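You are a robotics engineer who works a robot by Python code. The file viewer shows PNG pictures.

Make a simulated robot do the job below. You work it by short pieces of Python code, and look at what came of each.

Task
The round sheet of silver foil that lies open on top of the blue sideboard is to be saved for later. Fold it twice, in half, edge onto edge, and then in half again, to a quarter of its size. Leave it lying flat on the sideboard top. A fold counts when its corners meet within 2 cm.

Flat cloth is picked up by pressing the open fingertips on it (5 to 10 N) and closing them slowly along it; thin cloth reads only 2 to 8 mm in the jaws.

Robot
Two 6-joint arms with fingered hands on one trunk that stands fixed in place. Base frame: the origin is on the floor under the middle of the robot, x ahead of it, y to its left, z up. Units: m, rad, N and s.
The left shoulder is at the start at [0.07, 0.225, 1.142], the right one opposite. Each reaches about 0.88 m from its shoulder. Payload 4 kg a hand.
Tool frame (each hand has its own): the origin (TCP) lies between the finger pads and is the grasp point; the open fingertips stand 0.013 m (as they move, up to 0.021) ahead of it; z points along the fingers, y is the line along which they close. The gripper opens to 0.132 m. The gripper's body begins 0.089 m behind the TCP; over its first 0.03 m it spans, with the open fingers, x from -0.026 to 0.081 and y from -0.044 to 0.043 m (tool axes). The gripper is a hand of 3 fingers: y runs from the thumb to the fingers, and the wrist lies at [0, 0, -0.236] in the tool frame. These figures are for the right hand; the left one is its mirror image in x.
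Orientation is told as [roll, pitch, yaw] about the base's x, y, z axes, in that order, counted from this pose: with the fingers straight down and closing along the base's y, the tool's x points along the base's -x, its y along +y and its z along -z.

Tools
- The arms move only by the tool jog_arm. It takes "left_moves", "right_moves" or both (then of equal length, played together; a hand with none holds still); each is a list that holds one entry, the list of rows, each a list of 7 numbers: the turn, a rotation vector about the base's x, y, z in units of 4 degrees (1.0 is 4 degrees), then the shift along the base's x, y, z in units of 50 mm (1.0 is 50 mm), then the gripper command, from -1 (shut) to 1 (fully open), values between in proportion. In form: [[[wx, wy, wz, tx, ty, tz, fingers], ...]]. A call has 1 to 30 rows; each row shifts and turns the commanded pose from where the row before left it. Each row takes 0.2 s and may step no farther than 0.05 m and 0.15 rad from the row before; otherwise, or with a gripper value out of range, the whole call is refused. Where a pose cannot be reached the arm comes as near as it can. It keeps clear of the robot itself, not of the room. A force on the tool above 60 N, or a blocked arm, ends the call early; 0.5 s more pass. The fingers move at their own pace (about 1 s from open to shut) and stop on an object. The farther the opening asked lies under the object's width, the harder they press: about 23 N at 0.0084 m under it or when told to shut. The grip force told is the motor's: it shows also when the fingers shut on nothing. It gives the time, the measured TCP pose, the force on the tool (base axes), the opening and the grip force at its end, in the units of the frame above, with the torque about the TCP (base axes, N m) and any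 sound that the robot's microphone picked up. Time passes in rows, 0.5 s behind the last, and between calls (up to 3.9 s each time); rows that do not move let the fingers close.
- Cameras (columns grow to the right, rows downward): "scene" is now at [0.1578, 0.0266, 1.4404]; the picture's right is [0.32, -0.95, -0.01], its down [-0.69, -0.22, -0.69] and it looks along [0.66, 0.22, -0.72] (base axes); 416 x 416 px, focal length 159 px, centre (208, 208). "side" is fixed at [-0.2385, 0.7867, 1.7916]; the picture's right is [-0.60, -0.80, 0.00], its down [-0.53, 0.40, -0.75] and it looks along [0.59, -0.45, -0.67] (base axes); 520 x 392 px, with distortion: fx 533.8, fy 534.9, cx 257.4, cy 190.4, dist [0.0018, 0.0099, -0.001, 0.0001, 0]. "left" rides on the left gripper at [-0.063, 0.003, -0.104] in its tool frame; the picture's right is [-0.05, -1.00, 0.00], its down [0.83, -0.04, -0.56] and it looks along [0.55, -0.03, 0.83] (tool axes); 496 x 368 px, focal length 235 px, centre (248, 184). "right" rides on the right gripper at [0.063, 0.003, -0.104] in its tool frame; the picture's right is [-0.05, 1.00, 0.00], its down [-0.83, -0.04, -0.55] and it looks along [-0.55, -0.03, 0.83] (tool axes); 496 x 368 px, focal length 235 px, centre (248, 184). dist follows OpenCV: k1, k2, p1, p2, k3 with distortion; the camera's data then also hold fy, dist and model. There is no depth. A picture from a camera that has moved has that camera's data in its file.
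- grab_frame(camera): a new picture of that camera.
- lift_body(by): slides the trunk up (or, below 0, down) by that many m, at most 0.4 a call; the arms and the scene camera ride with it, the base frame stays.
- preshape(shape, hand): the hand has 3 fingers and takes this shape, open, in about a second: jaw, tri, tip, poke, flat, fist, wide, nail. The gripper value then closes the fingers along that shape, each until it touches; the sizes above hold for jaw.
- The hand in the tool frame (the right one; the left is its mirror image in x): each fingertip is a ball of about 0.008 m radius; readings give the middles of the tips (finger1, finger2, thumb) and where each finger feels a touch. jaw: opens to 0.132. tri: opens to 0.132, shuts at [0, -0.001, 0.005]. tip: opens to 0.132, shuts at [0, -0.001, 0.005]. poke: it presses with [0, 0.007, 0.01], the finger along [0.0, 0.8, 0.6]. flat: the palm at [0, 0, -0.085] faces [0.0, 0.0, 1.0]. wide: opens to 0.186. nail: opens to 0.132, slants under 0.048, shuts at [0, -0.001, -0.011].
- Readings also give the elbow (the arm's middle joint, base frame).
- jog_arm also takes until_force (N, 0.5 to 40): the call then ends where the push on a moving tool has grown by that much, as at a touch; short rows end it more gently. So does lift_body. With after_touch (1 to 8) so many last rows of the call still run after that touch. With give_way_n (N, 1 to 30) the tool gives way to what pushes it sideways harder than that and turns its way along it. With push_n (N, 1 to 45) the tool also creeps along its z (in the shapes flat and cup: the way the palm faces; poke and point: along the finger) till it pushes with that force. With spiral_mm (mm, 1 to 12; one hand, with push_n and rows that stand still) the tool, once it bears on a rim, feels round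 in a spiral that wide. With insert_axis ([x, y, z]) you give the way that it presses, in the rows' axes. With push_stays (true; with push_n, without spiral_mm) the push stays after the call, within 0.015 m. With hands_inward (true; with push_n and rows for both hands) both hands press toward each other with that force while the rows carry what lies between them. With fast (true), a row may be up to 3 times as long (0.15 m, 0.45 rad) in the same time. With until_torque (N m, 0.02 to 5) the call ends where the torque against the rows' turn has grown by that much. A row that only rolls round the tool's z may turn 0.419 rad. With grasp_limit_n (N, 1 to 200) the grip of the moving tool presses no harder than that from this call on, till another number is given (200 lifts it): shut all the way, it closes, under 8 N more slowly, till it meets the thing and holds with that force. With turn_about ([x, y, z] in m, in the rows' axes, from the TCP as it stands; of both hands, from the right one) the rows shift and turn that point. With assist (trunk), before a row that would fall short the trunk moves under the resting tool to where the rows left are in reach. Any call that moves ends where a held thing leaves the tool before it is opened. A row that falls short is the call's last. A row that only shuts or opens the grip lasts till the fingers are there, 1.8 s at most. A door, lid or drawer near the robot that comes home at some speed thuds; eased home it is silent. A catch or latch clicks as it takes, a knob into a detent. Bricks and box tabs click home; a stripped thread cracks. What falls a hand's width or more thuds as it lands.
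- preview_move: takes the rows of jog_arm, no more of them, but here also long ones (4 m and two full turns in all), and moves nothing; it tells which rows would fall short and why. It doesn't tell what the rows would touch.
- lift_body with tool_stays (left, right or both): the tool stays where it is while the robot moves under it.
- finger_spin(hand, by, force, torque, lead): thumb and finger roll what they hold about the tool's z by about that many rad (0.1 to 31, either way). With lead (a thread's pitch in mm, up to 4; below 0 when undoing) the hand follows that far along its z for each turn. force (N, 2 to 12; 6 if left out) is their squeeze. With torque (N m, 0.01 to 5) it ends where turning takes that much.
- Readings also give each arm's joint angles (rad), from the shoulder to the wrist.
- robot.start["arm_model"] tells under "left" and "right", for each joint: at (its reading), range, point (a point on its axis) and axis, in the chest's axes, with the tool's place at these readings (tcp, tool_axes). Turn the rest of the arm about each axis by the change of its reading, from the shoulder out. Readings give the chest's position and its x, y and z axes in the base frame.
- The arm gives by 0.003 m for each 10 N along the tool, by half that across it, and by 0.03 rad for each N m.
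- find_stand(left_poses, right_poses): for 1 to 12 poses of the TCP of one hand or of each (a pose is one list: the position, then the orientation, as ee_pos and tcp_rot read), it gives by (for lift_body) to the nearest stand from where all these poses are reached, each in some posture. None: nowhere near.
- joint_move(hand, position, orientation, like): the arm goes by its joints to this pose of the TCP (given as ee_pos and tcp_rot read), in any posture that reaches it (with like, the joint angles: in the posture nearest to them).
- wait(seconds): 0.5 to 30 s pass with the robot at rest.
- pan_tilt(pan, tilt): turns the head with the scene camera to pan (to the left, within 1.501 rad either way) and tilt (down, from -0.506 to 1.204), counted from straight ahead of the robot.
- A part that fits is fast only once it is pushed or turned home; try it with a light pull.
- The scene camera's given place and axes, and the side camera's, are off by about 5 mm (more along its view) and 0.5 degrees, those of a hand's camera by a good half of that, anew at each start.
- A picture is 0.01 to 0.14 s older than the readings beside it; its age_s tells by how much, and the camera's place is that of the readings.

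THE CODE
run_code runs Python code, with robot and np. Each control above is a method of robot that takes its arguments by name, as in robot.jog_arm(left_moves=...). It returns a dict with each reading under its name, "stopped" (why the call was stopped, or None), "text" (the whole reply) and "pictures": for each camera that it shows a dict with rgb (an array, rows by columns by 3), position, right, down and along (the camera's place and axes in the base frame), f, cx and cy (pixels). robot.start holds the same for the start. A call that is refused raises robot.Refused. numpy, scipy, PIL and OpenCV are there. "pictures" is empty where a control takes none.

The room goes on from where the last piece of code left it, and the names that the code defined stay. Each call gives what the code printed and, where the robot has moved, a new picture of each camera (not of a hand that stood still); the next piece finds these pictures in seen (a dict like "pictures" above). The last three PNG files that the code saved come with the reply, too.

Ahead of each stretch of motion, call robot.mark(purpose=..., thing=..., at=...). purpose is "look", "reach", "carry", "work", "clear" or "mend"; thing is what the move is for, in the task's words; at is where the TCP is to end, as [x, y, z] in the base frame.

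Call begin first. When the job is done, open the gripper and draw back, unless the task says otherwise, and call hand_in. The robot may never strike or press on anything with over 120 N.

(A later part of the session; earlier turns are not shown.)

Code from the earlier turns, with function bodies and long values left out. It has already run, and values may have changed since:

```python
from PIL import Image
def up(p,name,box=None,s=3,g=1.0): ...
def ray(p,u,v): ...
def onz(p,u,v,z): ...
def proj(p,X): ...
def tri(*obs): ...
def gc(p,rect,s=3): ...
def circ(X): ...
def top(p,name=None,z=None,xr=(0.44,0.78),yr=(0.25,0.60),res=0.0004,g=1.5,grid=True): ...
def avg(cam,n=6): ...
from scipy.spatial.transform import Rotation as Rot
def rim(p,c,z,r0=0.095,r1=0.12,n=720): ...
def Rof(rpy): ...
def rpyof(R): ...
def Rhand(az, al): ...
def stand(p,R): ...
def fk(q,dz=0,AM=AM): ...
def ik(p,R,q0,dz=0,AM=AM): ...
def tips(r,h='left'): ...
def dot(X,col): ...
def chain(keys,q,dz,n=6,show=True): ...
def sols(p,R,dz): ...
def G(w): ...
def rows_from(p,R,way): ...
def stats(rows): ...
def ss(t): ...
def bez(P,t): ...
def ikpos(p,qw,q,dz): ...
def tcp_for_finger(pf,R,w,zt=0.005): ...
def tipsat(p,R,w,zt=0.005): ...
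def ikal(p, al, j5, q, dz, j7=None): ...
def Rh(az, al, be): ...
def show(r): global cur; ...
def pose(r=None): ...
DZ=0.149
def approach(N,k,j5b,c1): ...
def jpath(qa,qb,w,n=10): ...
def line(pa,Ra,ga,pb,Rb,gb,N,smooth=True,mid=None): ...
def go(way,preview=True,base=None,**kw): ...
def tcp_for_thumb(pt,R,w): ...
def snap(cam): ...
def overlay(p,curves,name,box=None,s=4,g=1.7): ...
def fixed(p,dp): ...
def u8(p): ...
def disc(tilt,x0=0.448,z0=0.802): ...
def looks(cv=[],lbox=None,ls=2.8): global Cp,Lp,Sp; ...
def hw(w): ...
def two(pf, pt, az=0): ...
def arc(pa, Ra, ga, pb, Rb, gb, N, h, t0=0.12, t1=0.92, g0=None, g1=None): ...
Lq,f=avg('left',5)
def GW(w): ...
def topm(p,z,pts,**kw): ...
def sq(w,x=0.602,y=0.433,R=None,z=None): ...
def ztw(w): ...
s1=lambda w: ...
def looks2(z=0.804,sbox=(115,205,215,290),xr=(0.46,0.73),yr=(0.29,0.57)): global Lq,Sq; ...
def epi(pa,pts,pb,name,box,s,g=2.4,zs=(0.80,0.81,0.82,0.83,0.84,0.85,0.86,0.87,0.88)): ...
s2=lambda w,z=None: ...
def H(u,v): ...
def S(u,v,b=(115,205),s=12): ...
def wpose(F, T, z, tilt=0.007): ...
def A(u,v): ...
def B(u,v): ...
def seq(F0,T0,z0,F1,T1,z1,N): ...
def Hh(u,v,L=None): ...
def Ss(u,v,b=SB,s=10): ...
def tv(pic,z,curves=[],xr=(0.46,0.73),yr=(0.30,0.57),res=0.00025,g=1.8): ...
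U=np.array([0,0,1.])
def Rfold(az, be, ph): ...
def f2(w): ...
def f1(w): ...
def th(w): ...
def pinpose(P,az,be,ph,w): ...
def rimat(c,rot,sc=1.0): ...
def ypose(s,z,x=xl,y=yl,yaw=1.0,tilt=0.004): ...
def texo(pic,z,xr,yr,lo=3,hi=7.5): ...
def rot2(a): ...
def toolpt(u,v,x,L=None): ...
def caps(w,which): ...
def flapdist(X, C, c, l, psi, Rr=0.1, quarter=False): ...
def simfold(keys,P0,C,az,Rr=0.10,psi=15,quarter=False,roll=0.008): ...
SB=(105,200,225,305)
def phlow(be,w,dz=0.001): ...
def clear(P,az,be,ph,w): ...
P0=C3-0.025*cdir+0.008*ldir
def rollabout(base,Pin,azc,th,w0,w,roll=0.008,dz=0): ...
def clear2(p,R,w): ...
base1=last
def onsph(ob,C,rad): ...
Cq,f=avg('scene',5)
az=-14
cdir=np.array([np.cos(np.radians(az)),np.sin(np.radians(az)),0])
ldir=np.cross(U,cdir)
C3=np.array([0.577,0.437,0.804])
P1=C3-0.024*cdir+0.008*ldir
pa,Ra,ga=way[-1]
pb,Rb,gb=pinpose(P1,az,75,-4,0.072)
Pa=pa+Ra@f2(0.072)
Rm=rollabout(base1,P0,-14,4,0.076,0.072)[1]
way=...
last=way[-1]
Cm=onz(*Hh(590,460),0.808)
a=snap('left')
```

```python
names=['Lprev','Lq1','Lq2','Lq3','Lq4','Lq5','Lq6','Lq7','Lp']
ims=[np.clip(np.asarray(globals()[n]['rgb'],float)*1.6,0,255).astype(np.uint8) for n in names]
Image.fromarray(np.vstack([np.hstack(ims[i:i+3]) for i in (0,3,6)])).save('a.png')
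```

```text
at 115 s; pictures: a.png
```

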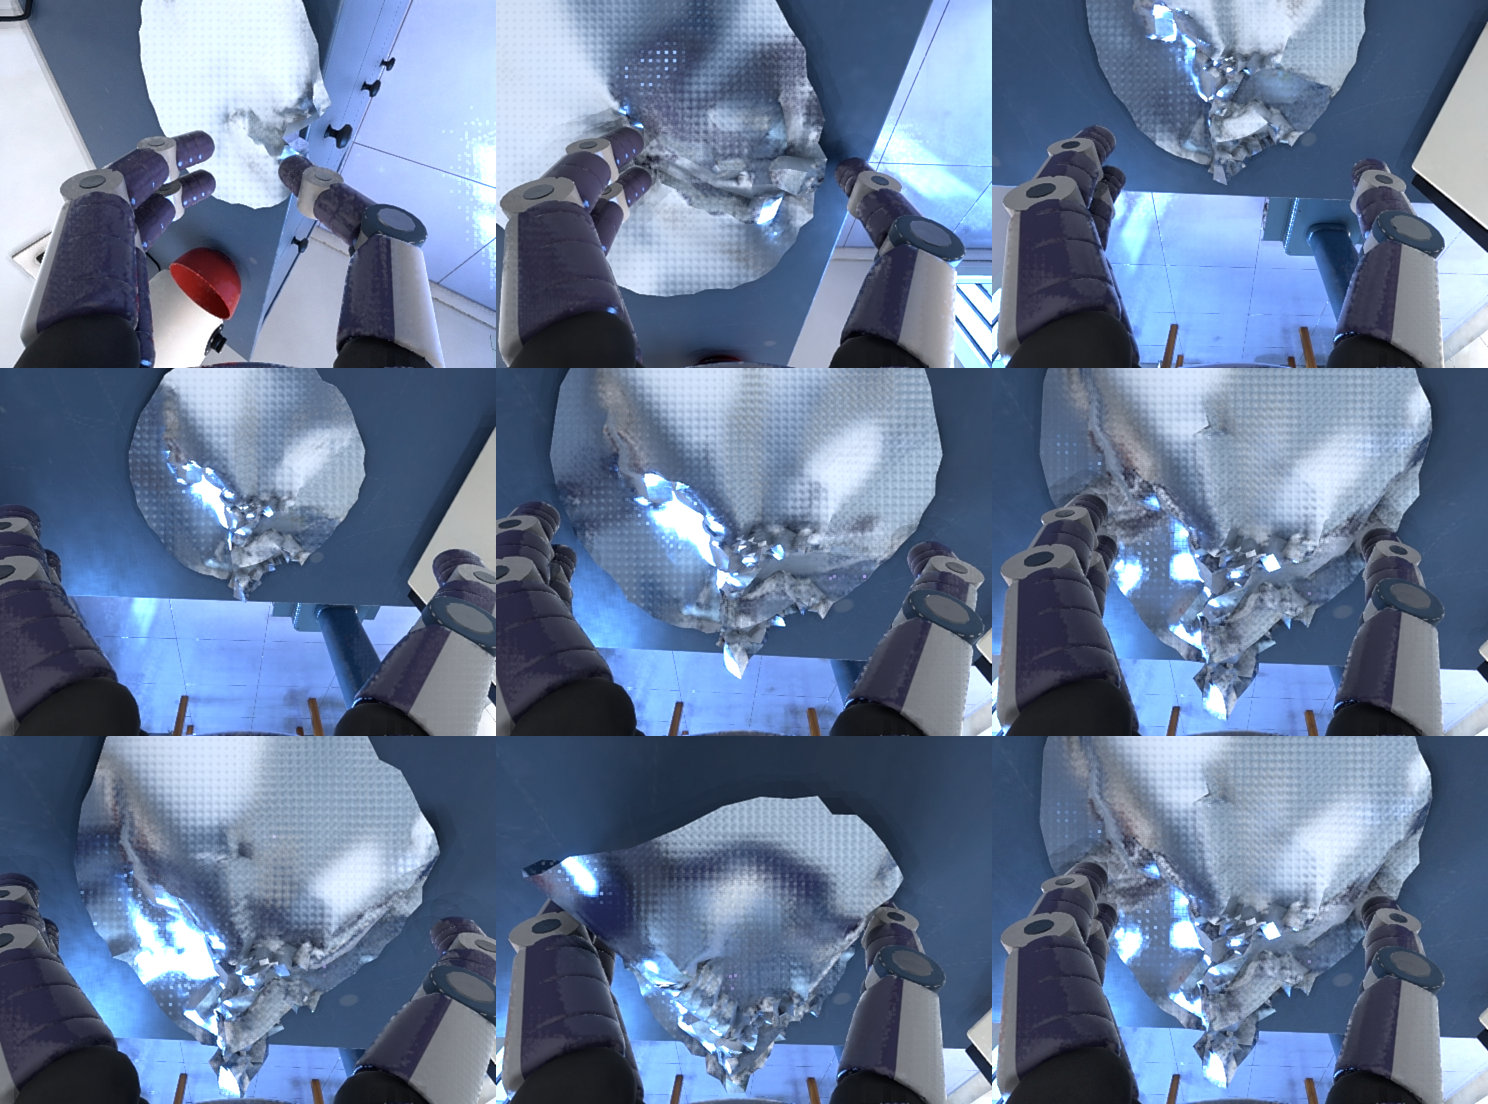

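```python
def chain(w,which):
    # joints of a finger in the tool frame, from the pictures: tip, last joint, middle joint, root (x,y,z,radius)
    h=w/2+0.008
    dy=np.interp(w,[0.0,0.03,0.058,0.076,0.096,0.13],[0.017,0.015,0.012,0.007,0.002,0.0]);dz=-np.sqrt(max(0.023**2-dy**2,1e-6))
    my=np.interp(w,[0.0,0.03,0.058,0.096,0.13],[0.042,0.049,0.054,0.057,0.066]);mz=0.005+dz-np.sqrt(0.033**2-(my-h-dy)**2)
    x={'t':0,'f1':-0.012,'f2':0.012}[which];s=-1 if which=='t' else 1
    return np.array([(x,s*h,0.005,0.008),(x,s*(h+dy),0.005+dz,0.0095),(x,s*my,mz,0.0105),(x,s*0.028,-0.10,0.011)])
def caps(w,which):
    pts=chain(w,which);return np.vstack([np.linspace(a,b,10) for a,b in zip(pts[:-1],pts[1:])])
for dz in (0.149,0.09,0.04):
  for a_ in (0,15,30,40):
    for be in (62,75):
        q=np.array([1.4,0.43,0,1.56,-0.28,1.4,1.5]);best=None
        for ph in range(-5,106,5):
            p,R,g=pinpose([0.578,0.45,0.81],a_,be,ph,0.07);q,e=ik(p,R,q,dz)
            if e>0.001: break
            if ph==-5: q0_=q.copy()
            best=(ph,q.copy())
        print(dz,a_,be,best and (best[0],np.round(q0_,2).tolist(),np.round(best[1],2).tolist()))
```

```text
0.149 0 62 (60, [1.55, 0.54, 0.0, 1.62, -0.48, 1.17, 1.45], [1.38, 0.73, 0.0, 1.19, -1.19, 1.38, 2.93])
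0.149 0 75 (70, [1.37, 0.48, 0.0, 1.49, -0.46, 1.46, 1.52], [1.28, 0.65, 0.0, 1.22, -0.87, 1.56, 3.0])
0.149 15 62 (70, [1.55, 0.37, 0.0, 1.64, -0.07, 1.19, 1.48], [1.36, 0.67, 0.0, 1.31, -0.88, 1.47, 2.98])
0.149 15 75 (75, [1.39, 0.32, 0.0, 1.52, -0.05, 1.45, 1.54], [1.31, 0.57, 0.0, 1.37, -0.54, 1.61, 3.0])
0.149 30 62 (75, [1.56, 0.21, 0.0, 1.58, 0.34, 1.12, 1.5], [1.36, 0.57, 0.0, 1.43, -0.52, 1.56, 2.99])
0.149 30 75 (75, [1.4, 0.17, 0.0, 1.46, 0.36, 1.38, 1.54], [1.34, 0.43, 0.0, 1.47, -0.16, 1.65, 2.97])
0.149 40 62 (75, [1.55, 0.13, 0.0, 1.5, 0.62, 1.06, 1.46], [1.38, 0.48, 0.0, 1.5, -0.26, 1.59, 2.98])
0.149 40 75 (75, [1.4, 0.09, 0.0, 1.38, 0.62, 1.3, 1.5], [1.35, 0.33, 0.0, 1.48, 0.12, 1.64, 2.98])
0.09 0 62 (65, [1.77, 0.67, 0.0, 1.81, -0.54, 1.11, 1.31], [1.61, 0.87, 0.0, 1.36, -1.37, 1.31, 2.97])
0.09 0 75 (75, [1.58, 0.6, 0.0, 1.71, -0.57, 1.43, 1.41], [1.51, 0.79, 0.0, 1.42, -1.05, 1.51, 3.0])
0.09 15 62 (75, [1.75, 0.46, 0.0, 1.83, -0.1, 1.19, 1.38], [1.58, 0.82, 0.0, 1.49, -1.04, 1.42, 2.98])
0.09 15 75 (80, [1.58, 0.4, 0.0, 1.74, -0.12, 1.48, 1.46], [1.52, 0.7, 0.0, 1.57, -0.7, 1.6, 2.97])
0.09 30 62 (80, [1.74, 0.26, 0.0, 1.77, 0.32, 1.15, 1.45], [1.56, 0.71, 0.0, 1.61, -0.67, 1.56, 2.96])
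0.09 30 75 (80, [1.59, 0.21, 0.0, 1.68, 0.32, 1.42, 1.52], [1.53, 0.55, 0.0, 1.67, -0.28, 1.69, 2.96])
0.09 40 62 (80, [1.74, 0.16, 0.0, 1.69, 0.6, 1.08, 1.44], [1.56, 0.6, 0.0, 1.68, -0.39, 1.63, 2.95])
0.09 40 75 (80, [1.58, 0.11, 0.0, 1.6, 0.6, 1.34, 1.51], [1.53, 0.42, 0.0, 1.7, 0.02, 1.71, 3.0])
0.04 0 62 (65, [1.98, 0.82, 0.0, 1.95, -0.55, 1.0, 1.14], [1.88, 1.04, 0.0, 1.52, -1.56, 1.12, 2.94])
0.04 0 75 (75, [1.78, 0.74, 0.0, 1.86, -0.65, 1.35, 1.28], [1.76, 0.97, 0.0, 1.59, -1.22, 1.35, 2.91])
0.04 15 62 (80, [1.93, 0.55, 0.0, 1.96, -0.12, 1.16, 1.26], [1.78, 0.97, 0.0, 1.61, -1.19, 1.32, 2.99])
0.04 15 75 (85, [1.75, 0.49, 0.0, 1.89, -0.17, 1.48, 1.37], [1.71, 0.86, 0.0, 1.71, -0.85, 1.52, 2.95])
0.04 30 62 (85, [1.9, 0.31, 0.0, 1.9, 0.32, 1.14, 1.38], [1.73, 0.85, 0.0, 1.74, -0.8, 1.51, 2.94])
0.04 30 75 (85, [1.74, 0.25, 0.0, 1.84, 0.3, 1.44, 1.48], [1.69, 0.67, 0.0, 1.82, -0.41, 1.68, 2.93])
0.04 40 62 (85, [1.89, 0.19, 0.0, 1.82, 0.6, 1.08, 1.4], [1.71, 0.73, 0.0, 1.81, -0.51, 1.62, 2.92])
0.04 40 75 (85, [1.74, 0.13, 0.0, 1.76, 0.59, 1.36, 1.49], [1.68, 0.51, 0.0, 1.84, -0.07, 1.74, 3.0])
at 115 s; pictures: none, as the robot has not moved
```

```python
def lowpose(Pxy,az,be,ph,w,zl=0.7985):
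    # the lower finger's tip over Pxy, its lowest point at the height zl
    R=Rfold(az,be,ph);p=np.array([Pxy[0],Pxy[1],0.81])-R@f2(w)
    F=np.vstack([caps(w,'f2'),caps(w,'f1')]);X=p+F[:,:3]@R.T;ok=X[:,0]>0.465
    p[2]+=zl-(X[:,2]-F[:,3])[ok].min();return p,R,GW(w)
Pa=(last[0]+last[1]@f2(0.062))[:2];Pb=np.array([0.555,0.452]);way=[];N=14
for i in range(1,N+1):
    s=i/N;t=0.5*s+0.5*ss(s);u=min(1,s*2)
    way.append(lowpose(Pa+(Pb-Pa)*t,-14+52*t,73-5*u,23-8*u,0.062+0.006*u,0.7982))
print(clear2(way[-1][0],way[-1][1],0.068),np.round(way[0][0]-last[0],4))
robot.mark(purpose='mend',thing='sheet of silver foil',at=[float(v) for v in way[-1][0]])
r=go(way,base=last[:2]);last=way[-1]
looks2(sbox=SB)
```

```text
[0.0218 0.0003 0.0354 0.0272] [ 0.001  -0.0013 -0.0003]
stopped: None
time 118.3; ee_pos [0.5776, 0.4212, 0.8314]; tcp_rot [-0.631, -1.112, 1.237]; wrist_force [0.6, 0.4, 4.1]; torque [0.15, 0.02, -0.02]; width 0.0684; grasp_force 0.0; fingertips [[-0.0113, 0.0423, 0.0047], [0.0125, 0.043, 0.0064], [0.0004, -0.0429, 0.0047]]; joint angles [1.506, 0.244, 0.0, 1.627, 0.291, 1.33, 1.916]; chest position [0.0246, -0.0004, 1.2904]
tips [[0.558, 0.4606, 0.8288], [0.5555, 0.452, 0.8067], [0.6066, 0.3906, 0.8406]]
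  > left_touch: [-, [0.0158, 0.0443, 0.0146], -]
  > left joints allow a turn about the tool's z of: [4.887, -1.047]
at 118 s; pictures: scene, left, side, a.png, b.png, c.png
```

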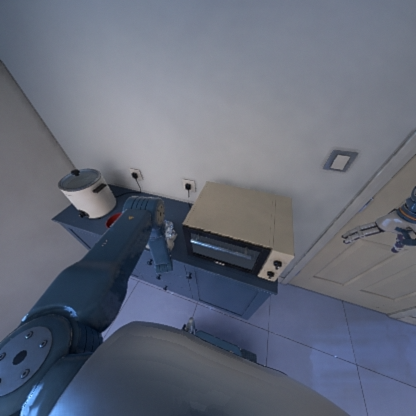

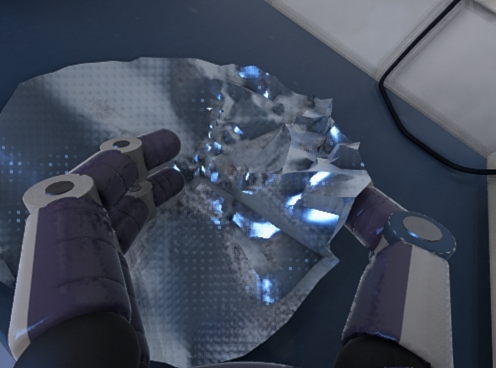

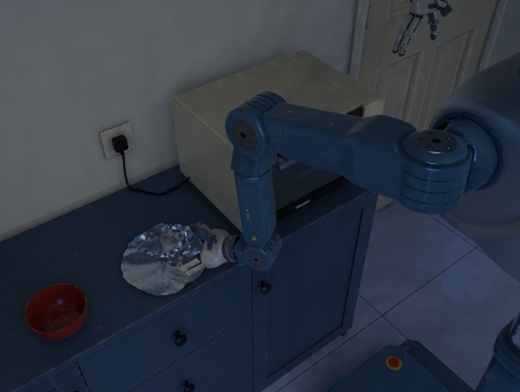

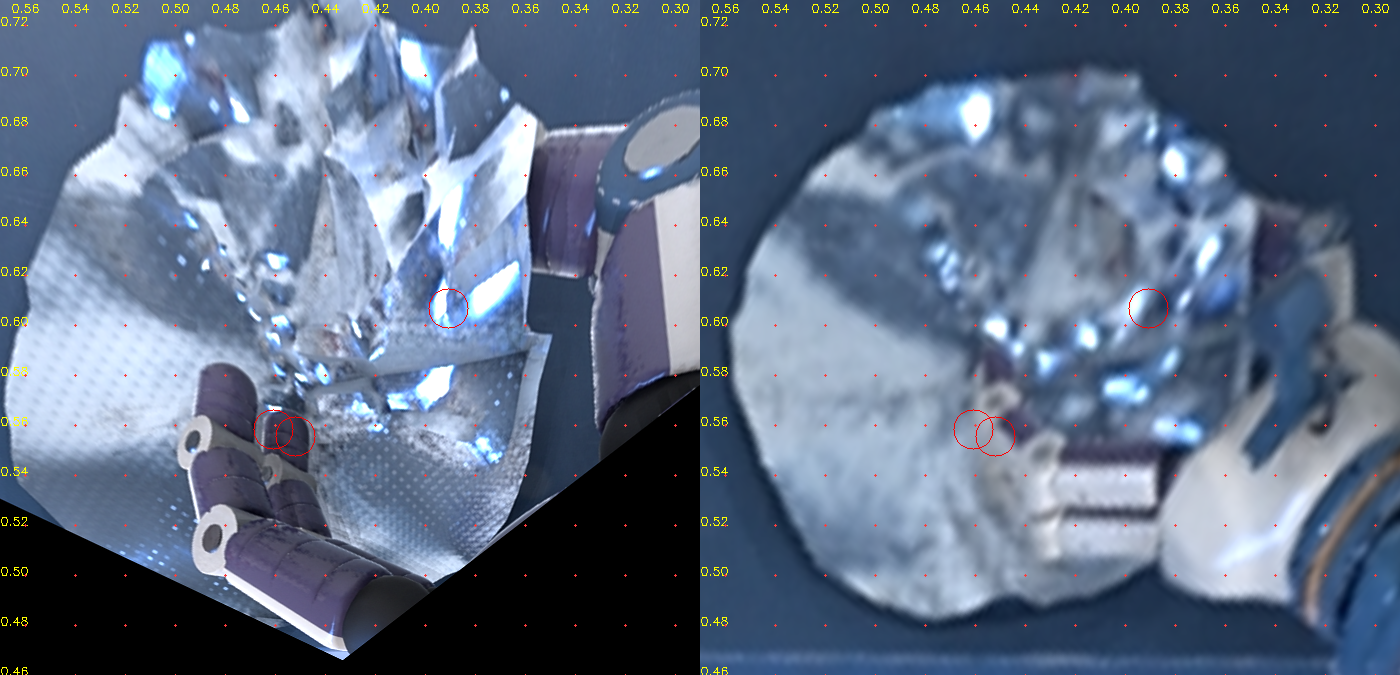

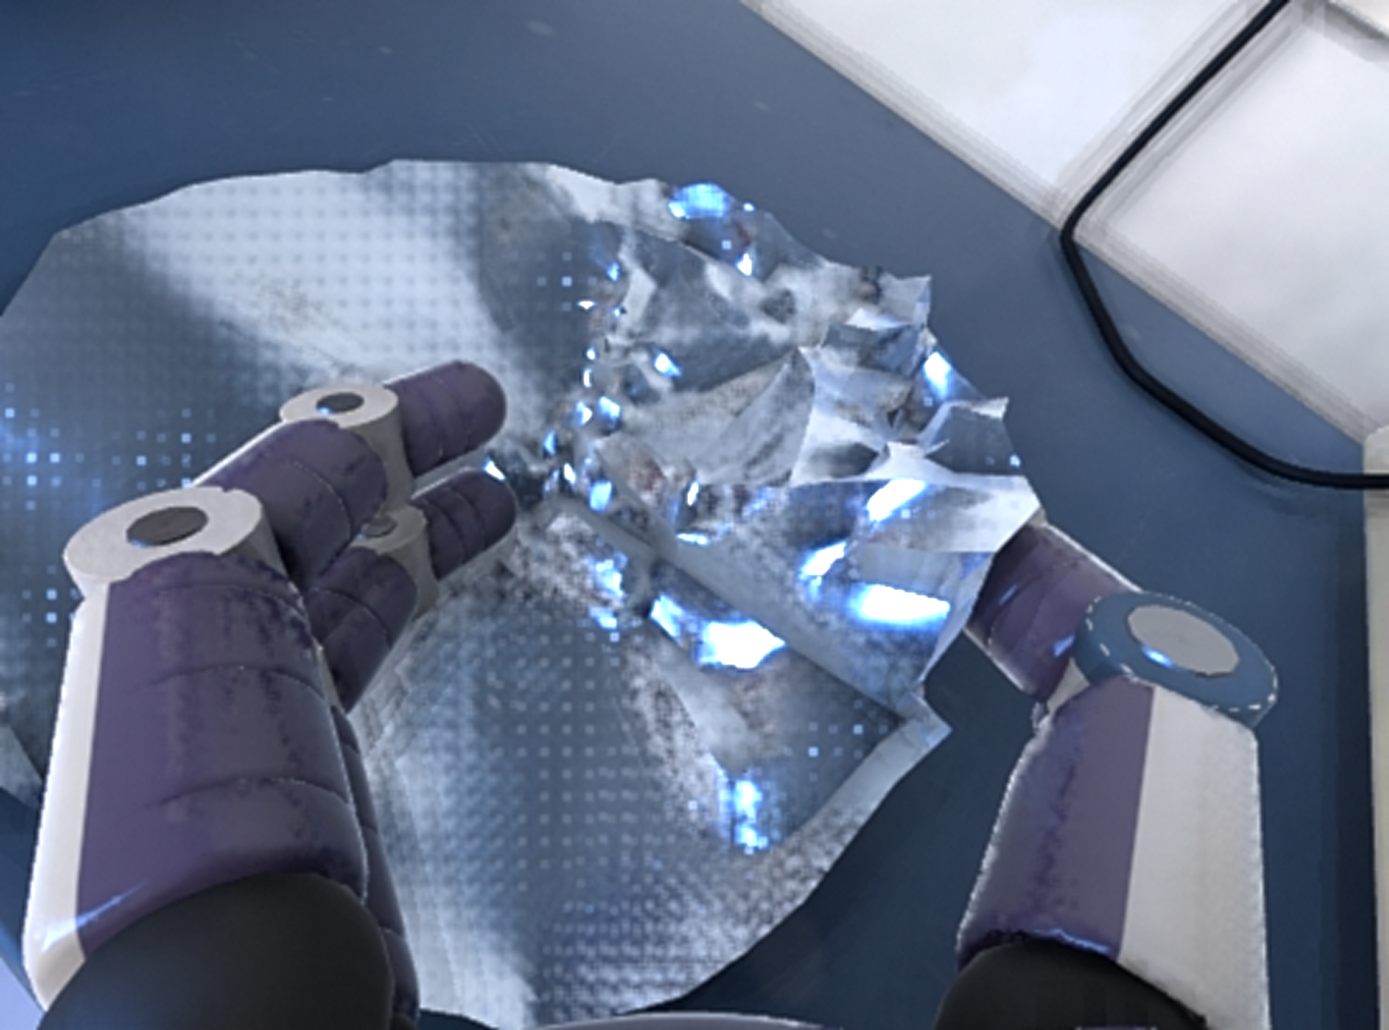

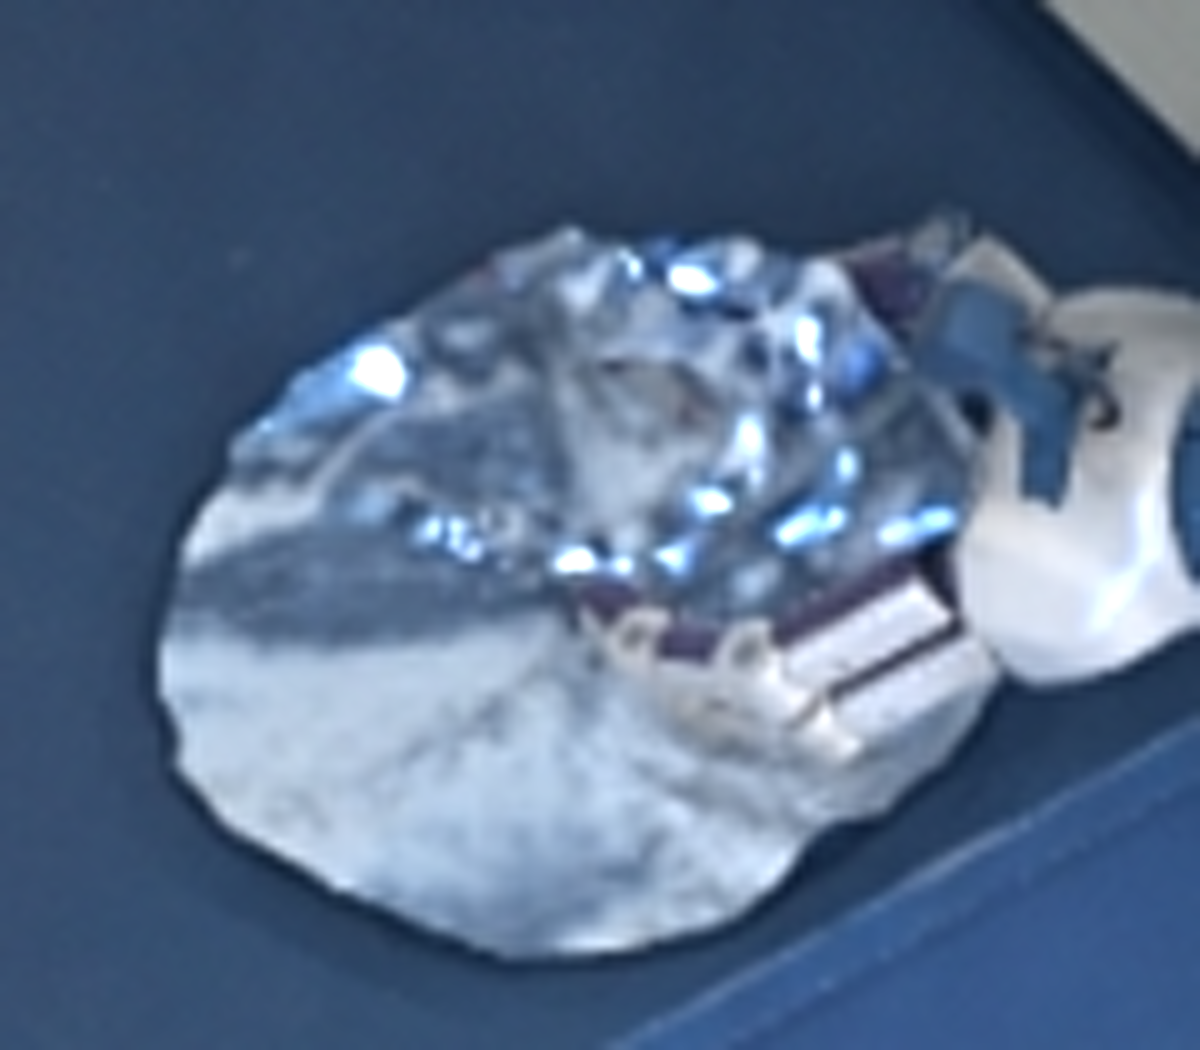

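```python
def axes(az): c=np.array([np.cos(np.radians(az)),np.sin(np.radians(az)),0]);return c,np.cross(U,c)
def thumbroll(C,az,th_,w,a=-0.02,b=-0.010,zl=0.7985,de=None,sl=3.0):
    # the thumb lies along the crease (tip at along a, lateral b); the hand rolls about it, the fingers on the left going up
    c,l=axes(az);ch=chain(w,'t');d=ch[0,:3]-ch[2,:3];de=np.degrees(np.arctan2(d[1],d[2])) if de is None else de
    R=Rot.from_rotvec(c*np.radians(th_)).as_matrix()@Rfold(az-de,90,0)
    R=Rot.from_rotvec(l*np.radians(sl)).as_matrix()@R
    p=np.r_[C[:2],0.81]+a*c+b*l-R@ch[0,:3]
    F=caps(w,'t');X=p+F[:,:3]@R.T;ok=X[:,0]>0.468;p[2]+=zl-(X[:,2]-F[:,3])[ok].min()
    return p,R,GW(w)
def gaps(p,R,w):
    # least gaps to the sideboard and to the oven: finger1, finger2, thumb root, body, camera, wrist
    def box(X,lo,hi): return np.linalg.norm(np.maximum(np.maximum(np.array(lo)-X,X-np.array(hi)),0),axis=1)
    parts=[caps(w,'f1'),caps(w,'f2'),caps(w,'t')[22:],np.array([[x,y,z,0] for x in (-0.03,0.027) for y in (-0.044,0.044) for z in np.linspace(-0.089,-0.14,6)]),
           np.array([[x,y,z,0] for x in (-0.05,-0.085) for y in (-0.035,0.035) for z in (-0.089,-0.125)]),np.array([[0,0,z,0.05] for z in np.linspace(-0.17,-0.25,5)])]
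    t=[];o=[]
    for F in parts:
        X=p+F[:,:3]@R.T;t.append((box(X,(0.47,-1,0),(1,2,0.80))-F[:,3]).min());o.append((box(X,(0.505,-0.3,0.8),(0.8,0.256,1.07))-F[:,3]).min())
    return np.round(t,3).tolist(),round(float(min(o)),3)
Ct=np.array([0.512,0.51])
for az_ in (45,55):
    q=np.array([1.4,0.3,0,1.5,0.2,1.5,1.5]);print(az_)
    for th_ in (-30,-15,0,20,45,70,90,105):
        p,R,g=thumbroll(Ct,az_,th_,0.058);q,e=ik(p,R,q,DZ);ch=chain(0.058,'t')
        print(th_,np.round(q,2),round(e,4),gaps(p,R,0.058),'f1',np.round(p+R@f1(0.058),3),'thumb low',np.round((p+ch[:3,:3]@R.T)[:,2]-ch[:3,3],4))
for az_,C_ in ((40,(0.578,0.455)),(0,(0.545,0.485)),(-35,(0.512,0.51))):
    for be in (35,45):
        R=Rfold(az_,be,phlow(be,0.1,0));q,e=ik(np.r_[C_,0.82],R,[1.6,0.5,0,1.7,-0.3,1,1.4],DZ);print(az_,be,np.round(q,2),round(e,4),gaps(np.r_[C_,0.82],R,0.1))
```

```text
45
-30 [0.9  0.35 0.   1.04 0.26 1.75 2.33] 0.0 ([-0.008, -0.009, 0.006, 0.035, 0.074, 0.081], 0.185) f1 [0.473 0.551 0.781] thumb low [0.7985 0.8008 0.7989]
-15 [1.   0.4  0.   1.2  0.15 1.75 2.08] 0.0 ([-0.008, -0.008, 0.008, 0.041, 0.076, 0.086], 0.19) f1 [0.471 0.555 0.799] thumb low [0.7985 0.7996 0.7989]
0 [1.1  0.46 0.   1.35 0.05 1.73 1.81] 0.0 ([0.01, -0.008, 0.009, 0.047, 0.078, 0.088], 0.19) f1 [0.472 0.555 0.818] thumb low [0.7988 0.7985 0.7992]
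20 [ 1.25  0.52  0.    1.52 -0.04  1.67  1.41] 0.0 ([0.035, 0.012, 0.012, 0.052, 0.079, 0.091], 0.181) f1 [0.479 0.55  0.843] thumb low [0.8007 0.7985 0.801 ]
45 [ 1.42  0.56  0.    1.69 -0.02  1.56  0.91] 0.0 ([0.06, 0.043, 0.015, 0.056, 0.074, 0.093], 0.142) f1 [0.495 0.536 0.867] thumb low [0.8026 0.7985 0.803 ]
70 [1.53 0.5  0.   1.76 0.15 1.47 0.45] 0.0 ([0.073, 0.065, 0.016, 0.05, 0.063, 0.089], 0.109) f1 [0.515 0.517 0.88 ] thumb low [0.8038 0.7985 0.8042]
90 [1.56 0.4  0.   1.75 0.36 1.4  0.1 ] 0.0 ([0.073, 0.073, 0.016, 0.04, 0.048, 0.081], 0.091) f1 [0.532 0.499 0.881] thumb low [0.8042 0.7985 0.8045]
105 [ 1.55  0.31  0.    1.71  0.53  1.36 -0.17] 0.0 ([0.068, 0.074, 0.015, 0.031, 0.025, 0.07], 0.083) f1 [0.545 0.487 0.875] thumb low [0.804  0.7985 0.8044]
55
-30 [0.95 0.28 0.   1.07 0.48 1.71 2.29] 0.0 ([-0.004, -0.008, -0.002, 0.02, 0.067, 0.065], 0.16) f1 [0.467 0.544 0.783] thumb low [0.8002 0.8025 0.8006]
-15 [1.04 0.32 0.   1.23 0.39 1.72 2.06] 0.0 ([-0.001, -0.006, -0.001, 0.027, 0.069, 0.071], 0.169) f1 [0.464 0.547 0.799] thumb low [0.7991 0.8002 0.7995]
0 [1.13 0.36 0.   1.38 0.31 1.7  1.81] 0.0 ([0.01, -0.002, 0.001, 0.033, 0.071, 0.074], 0.172) f1 [0.465 0.547 0.818] thumb low [0.7988 0.7985 0.7992]
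20 [1.27 0.41 0.   1.55 0.24 1.64 1.44] 0.0 ([0.035, 0.013, 0.005, 0.039, 0.074, 0.077], 0.159) f1 [0.473 0.544 0.843] thumb low [0.8007 0.7985 0.801 ]
45 [1.43 0.43 0.   1.69 0.27 1.53 0.96] 0.0 ([0.06, 0.043, 0.01, 0.044, 0.072, 0.079], 0.124) f1 [0.49  0.533 0.867] thumb low [0.8026 0.7985 0.803 ]
70 [1.53 0.37 0.   1.73 0.44 1.41 0.49] 0.0 ([0.073, 0.065, 0.013, 0.048, 0.063, 0.077], 0.097) f1 [0.514 0.517 0.88 ] thumb low [0.8038 0.7985 0.8042]
90 [1.57 0.29 0.   1.69 0.64 1.32 0.1 ] 0.0 ([0.073, 0.073, 0.014, 0.039, 0.048, 0.069], 0.08) f1 [0.534 0.503 0.881] thumb low [0.8042 0.7985 0.8045]
105 [ 1.55  0.22  0.    1.62  0.8   1.27 -0.2 ] 0.0 ([0.068, 0.074, 0.014, 0.031, 0.025, 0.06], 0.053) f1 [0.548 0.493 0.875] thumb low [0.804  0.7985 0.8044]
40 35 [1.79 0.39 0.   1.58 0.64 0.5  1.18] 0.0 ([0.018, 0.004, 0.057, 0.075, 0.119, 0.109], 0.052)
40 45 [1.72 0.34 0.   1.62 0.51 0.74 1.36] 0.0 ([0.021, 0.004, 0.049, 0.061, 0.115, 0.09], 0.043)
0 35 [ 1.85  0.82  0.    1.61 -0.62  0.39  1.34] 0.0 ([0.018, 0.004, 0.057, 0.075, 0.119, 0.111], 0.164)
0 45 [ 1.77  0.84  0.    1.63 -0.69  0.66  1.38] 0.0 ([0.021, 0.004, 0.049, 0.061, 0.115, 0.097], 0.164)
-35 35 [ 1.8   0.98  0.    1.34 -2.13  0.53  2.17] 0.0 ([0.018, 0.004, 0.059, 0.08, 0.119, 0.115], 0.209)
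-35 45 [ 1.67  0.98  0.    1.27 -1.89  0.77  1.97] 0.0 ([0.021, 0.004, 0.054, 0.067, 0.116, 0.103], 0.221)
at 118 s; pictures: none, as the robot has not moved
```

```python
Pa=np.array([0.555,0.452]);Pb=np.array([0.560,0.478]);way=[];N=14
for i in range(1,N+1):
    s=i/N;t=0.5*s+0.5*ss(s)
    way.append(lowpose(Pa+(Pb-Pa)*t,38-60*t,68-4*t,15-3*t,0.068+0.004*t,0.7986))
way+=[lowpose(Pb,-22,64,ph,w,0.7986) for ph,w in ((10,0.08),(8,0.09),(6,0.10),(5,0.11))]
pa,Ra,ga=way[-1];way+=[(pa+[0,0,0.005],Ra,ga),(pa+[0,0,0.02],Ra,ga)]
pb=np.array([0.555,0.445,0.905]);Rb=Rfold(5,48,-2)
way+=line(pa+[0,0,0.02],Ra,ga,pb,Rb,GW(0.112),7,smooth=False,mid=[pa+[0,0,0.075]])
robot.mark(purpose='mend',thing='sheet of silver foil',at=[float(v) for v in pb])
r=go(way,base=last[:2]);last=way[-1]
looks2(sbox=SB)
```

```text
stopped: None
time 124.2; ee_pos [0.5548, 0.4441, 0.9065]; tcp_rot [0.054, -0.84, 0.048]; wrist_force [0.5, 0.5, -0.2]; torque [-0.02, 0.0, 0.03]; width 0.1112; grasp_force 0.0; fingertips [[-0.012, 0.0637, 0.0051], [0.012, 0.063, 0.0053], [-0.0002, -0.0649, 0.0041]]; joint angles [2.112, 0.976, 0.0, 1.929, -0.349, 0.644, 0.953]; chest position [0.0247, -0.0004, 1.2914]
tips [[0.561, 0.5084, 0.9143], [0.5452, 0.5069, 0.8963], [0.5637, 0.3799, 0.9016]]
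  > left joints allow a turn about the tool's z of: [4.014, -1.92]
at 124 s; pictures: scene, left, side, a.png, b.png, c.png
```

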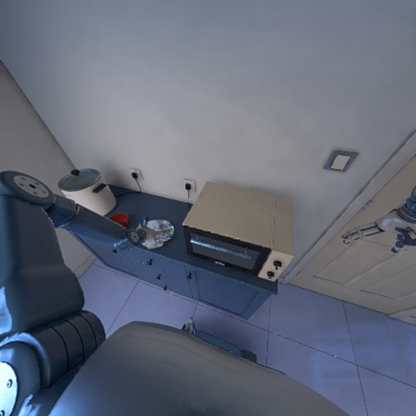

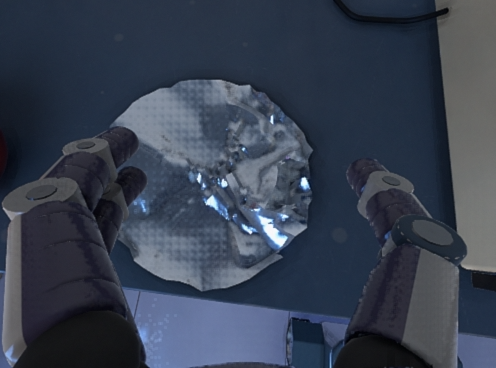

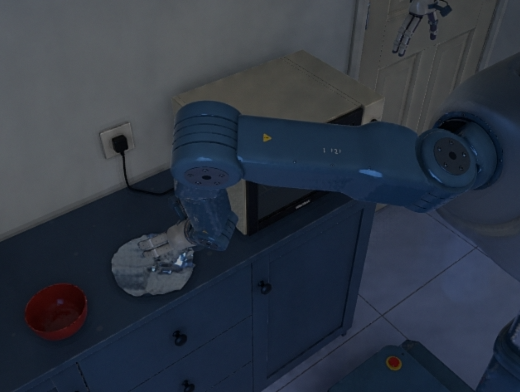

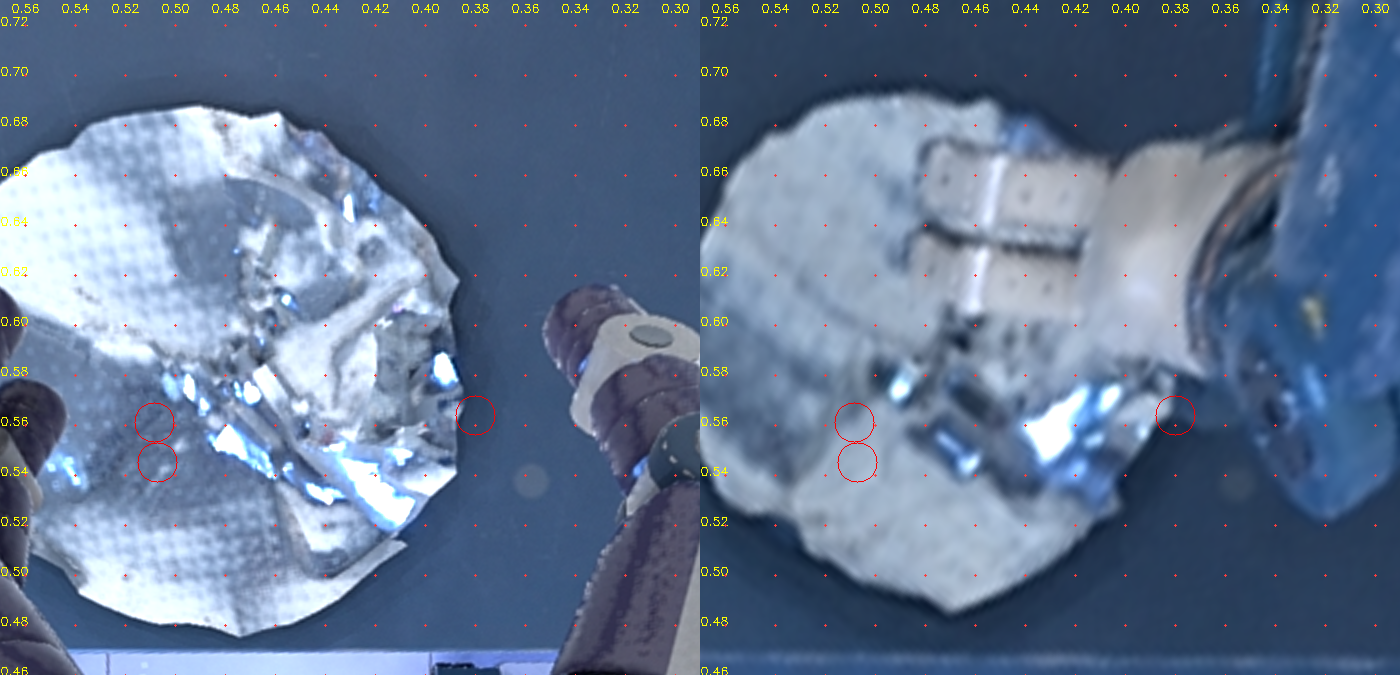

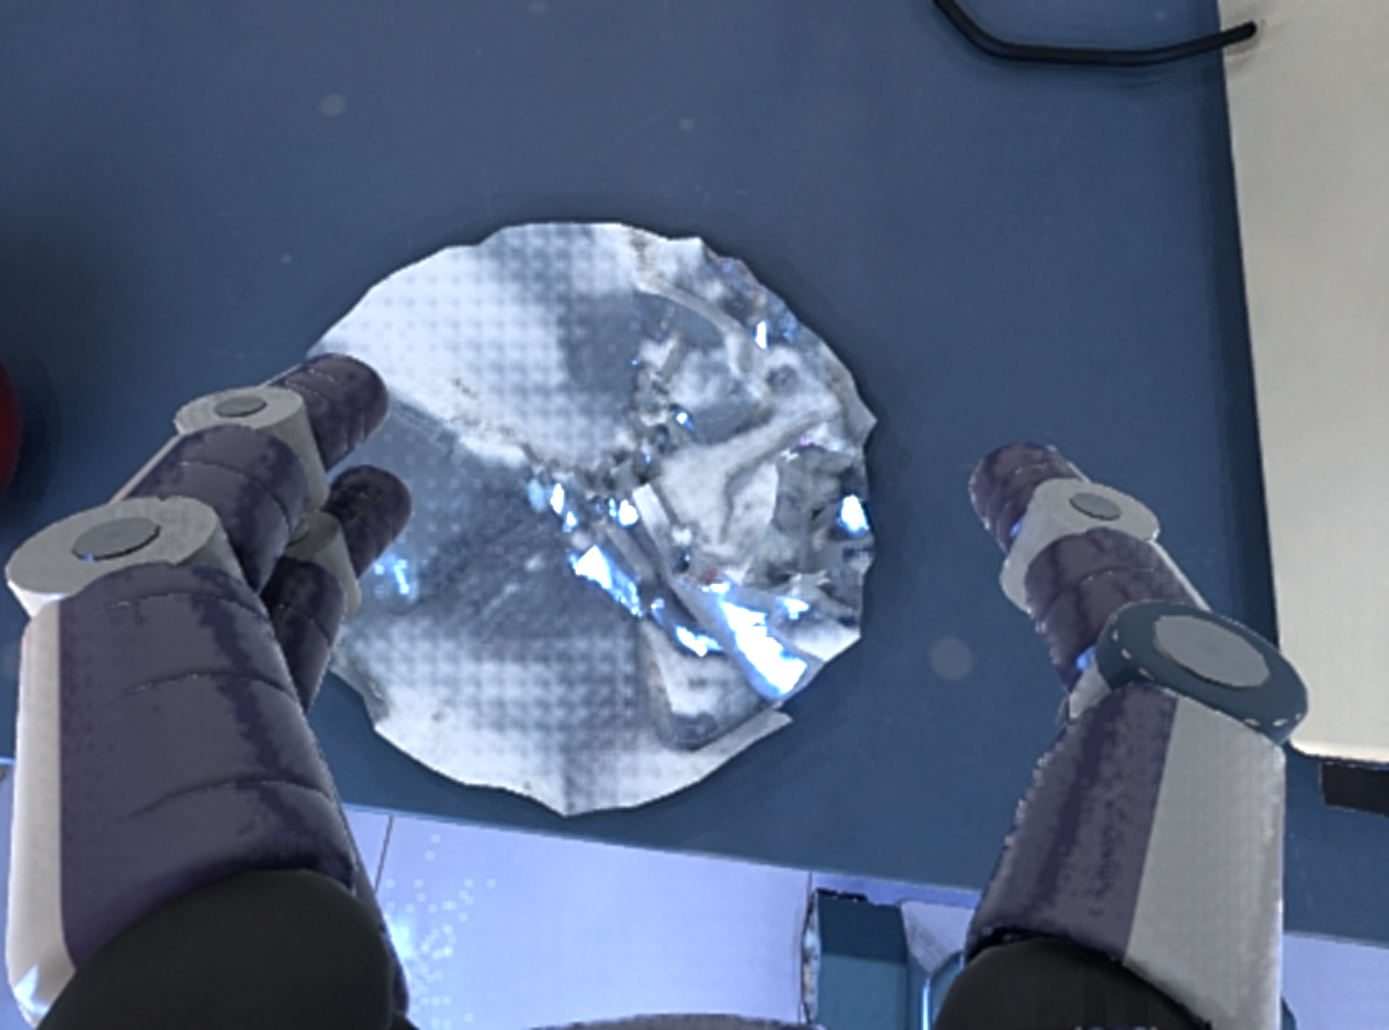

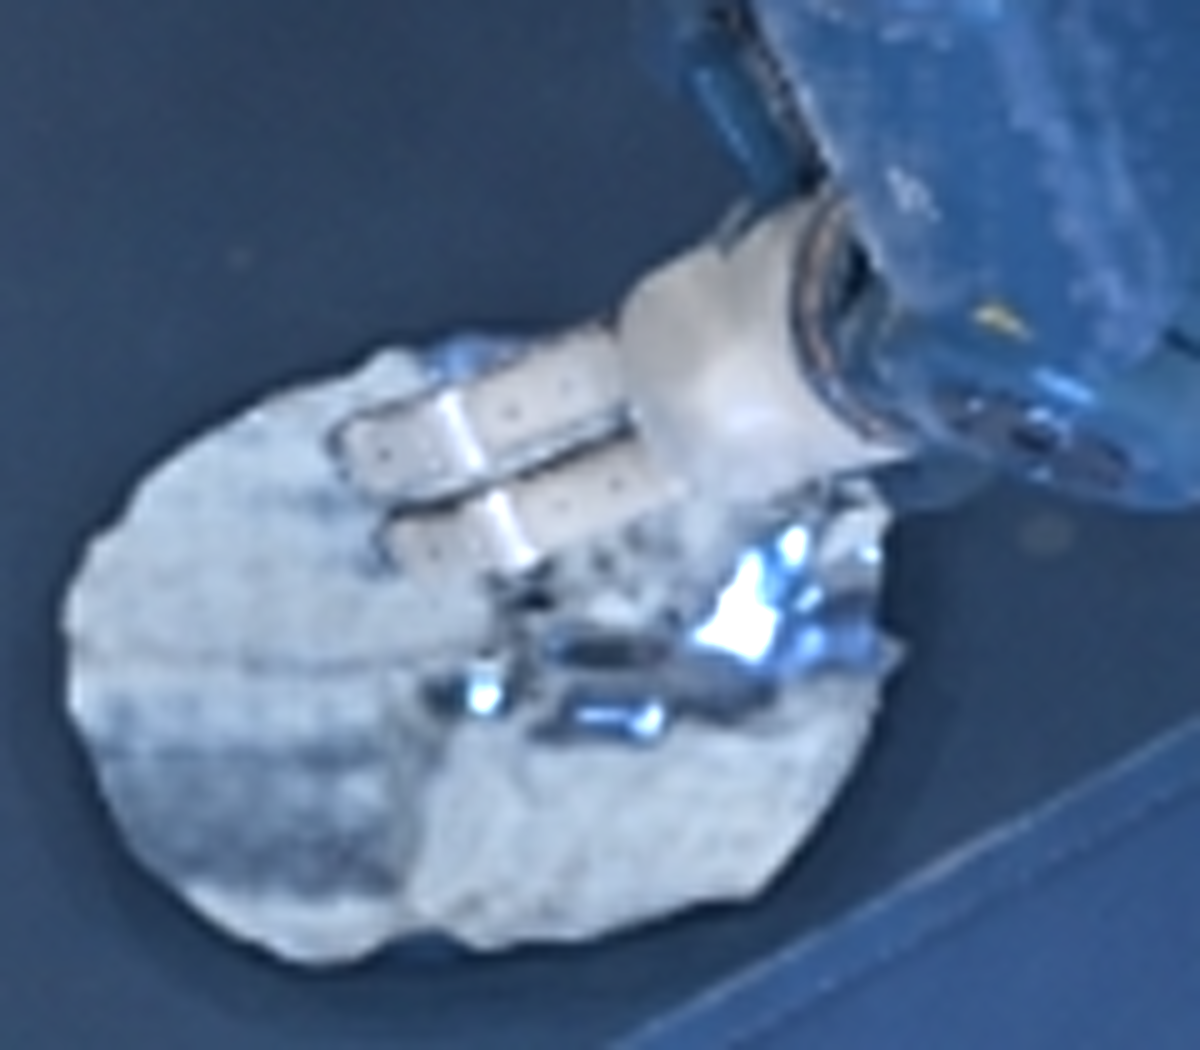

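```python
Cc=np.array([0.584,0.478]);dF=np.array([np.cos(np.radians(144)),np.sin(np.radians(144))])*0.066;wq=0.078;phq=phlow(42,wq,-0.0003)
pb,Rb,gb=lowpose(Cc+dF,52,42,phq,wq,0.806)
robot.mark(purpose='reach',thing='sheet of silver foil',at=[float(v) for v in pb])
way=line(*last,pb,Rb,gb,11,mid=[pb+[0,0,0.07]])+[lowpose(Cc+dF,52,42,phq,wq,z) for z in (0.8025,0.800,0.7985,0.7985,0.7985)]
print(gaps(*way[-1][:2],wq))
r=go(way,base=last[:2]);last=way[-1]
looks2(sbox=SB,yr=(0.33,0.61))
```

```text
([0.014, -0.002, 0.044, 0.058, 0.11, 0.09], 0.047)
stopped: None
time 127.6; ee_pos [0.5711, 0.4908, 0.8174]; tcp_rot [0.109, -0.733, 0.837]; wrist_force [-1.5, 0.6, 6.4]; torque [-0.17, -0.24, -0.04]; width 0.0781; grasp_force 0.1; fingertips [[-0.0118, 0.0466, 0.0051], [0.0117, 0.0472, 0.0058], [-0.0001, -0.0472, 0.0037]]; joint angles [1.714, 0.361, 0.0, 1.501, 0.831, 0.628, 1.201]; chest position [0.0244, -0.0005, 1.2915]
tips [[0.5422, 0.5287, 0.8253], [0.5302, 0.5165, 0.8091], [0.6096, 0.4641, 0.8109]]
  > left_mean force: [-0.8, 0.13, 5.99]
  > left_touch: [-, [0.0156, 0.0489, 0.0156], [0.0054, -0.0533, 0.012]]
  > left joints allow a turn about the tool's z of: [4.014, -1.92]
at 128 s; pictures: scene, left, side, a.png, b.png, c.png
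```

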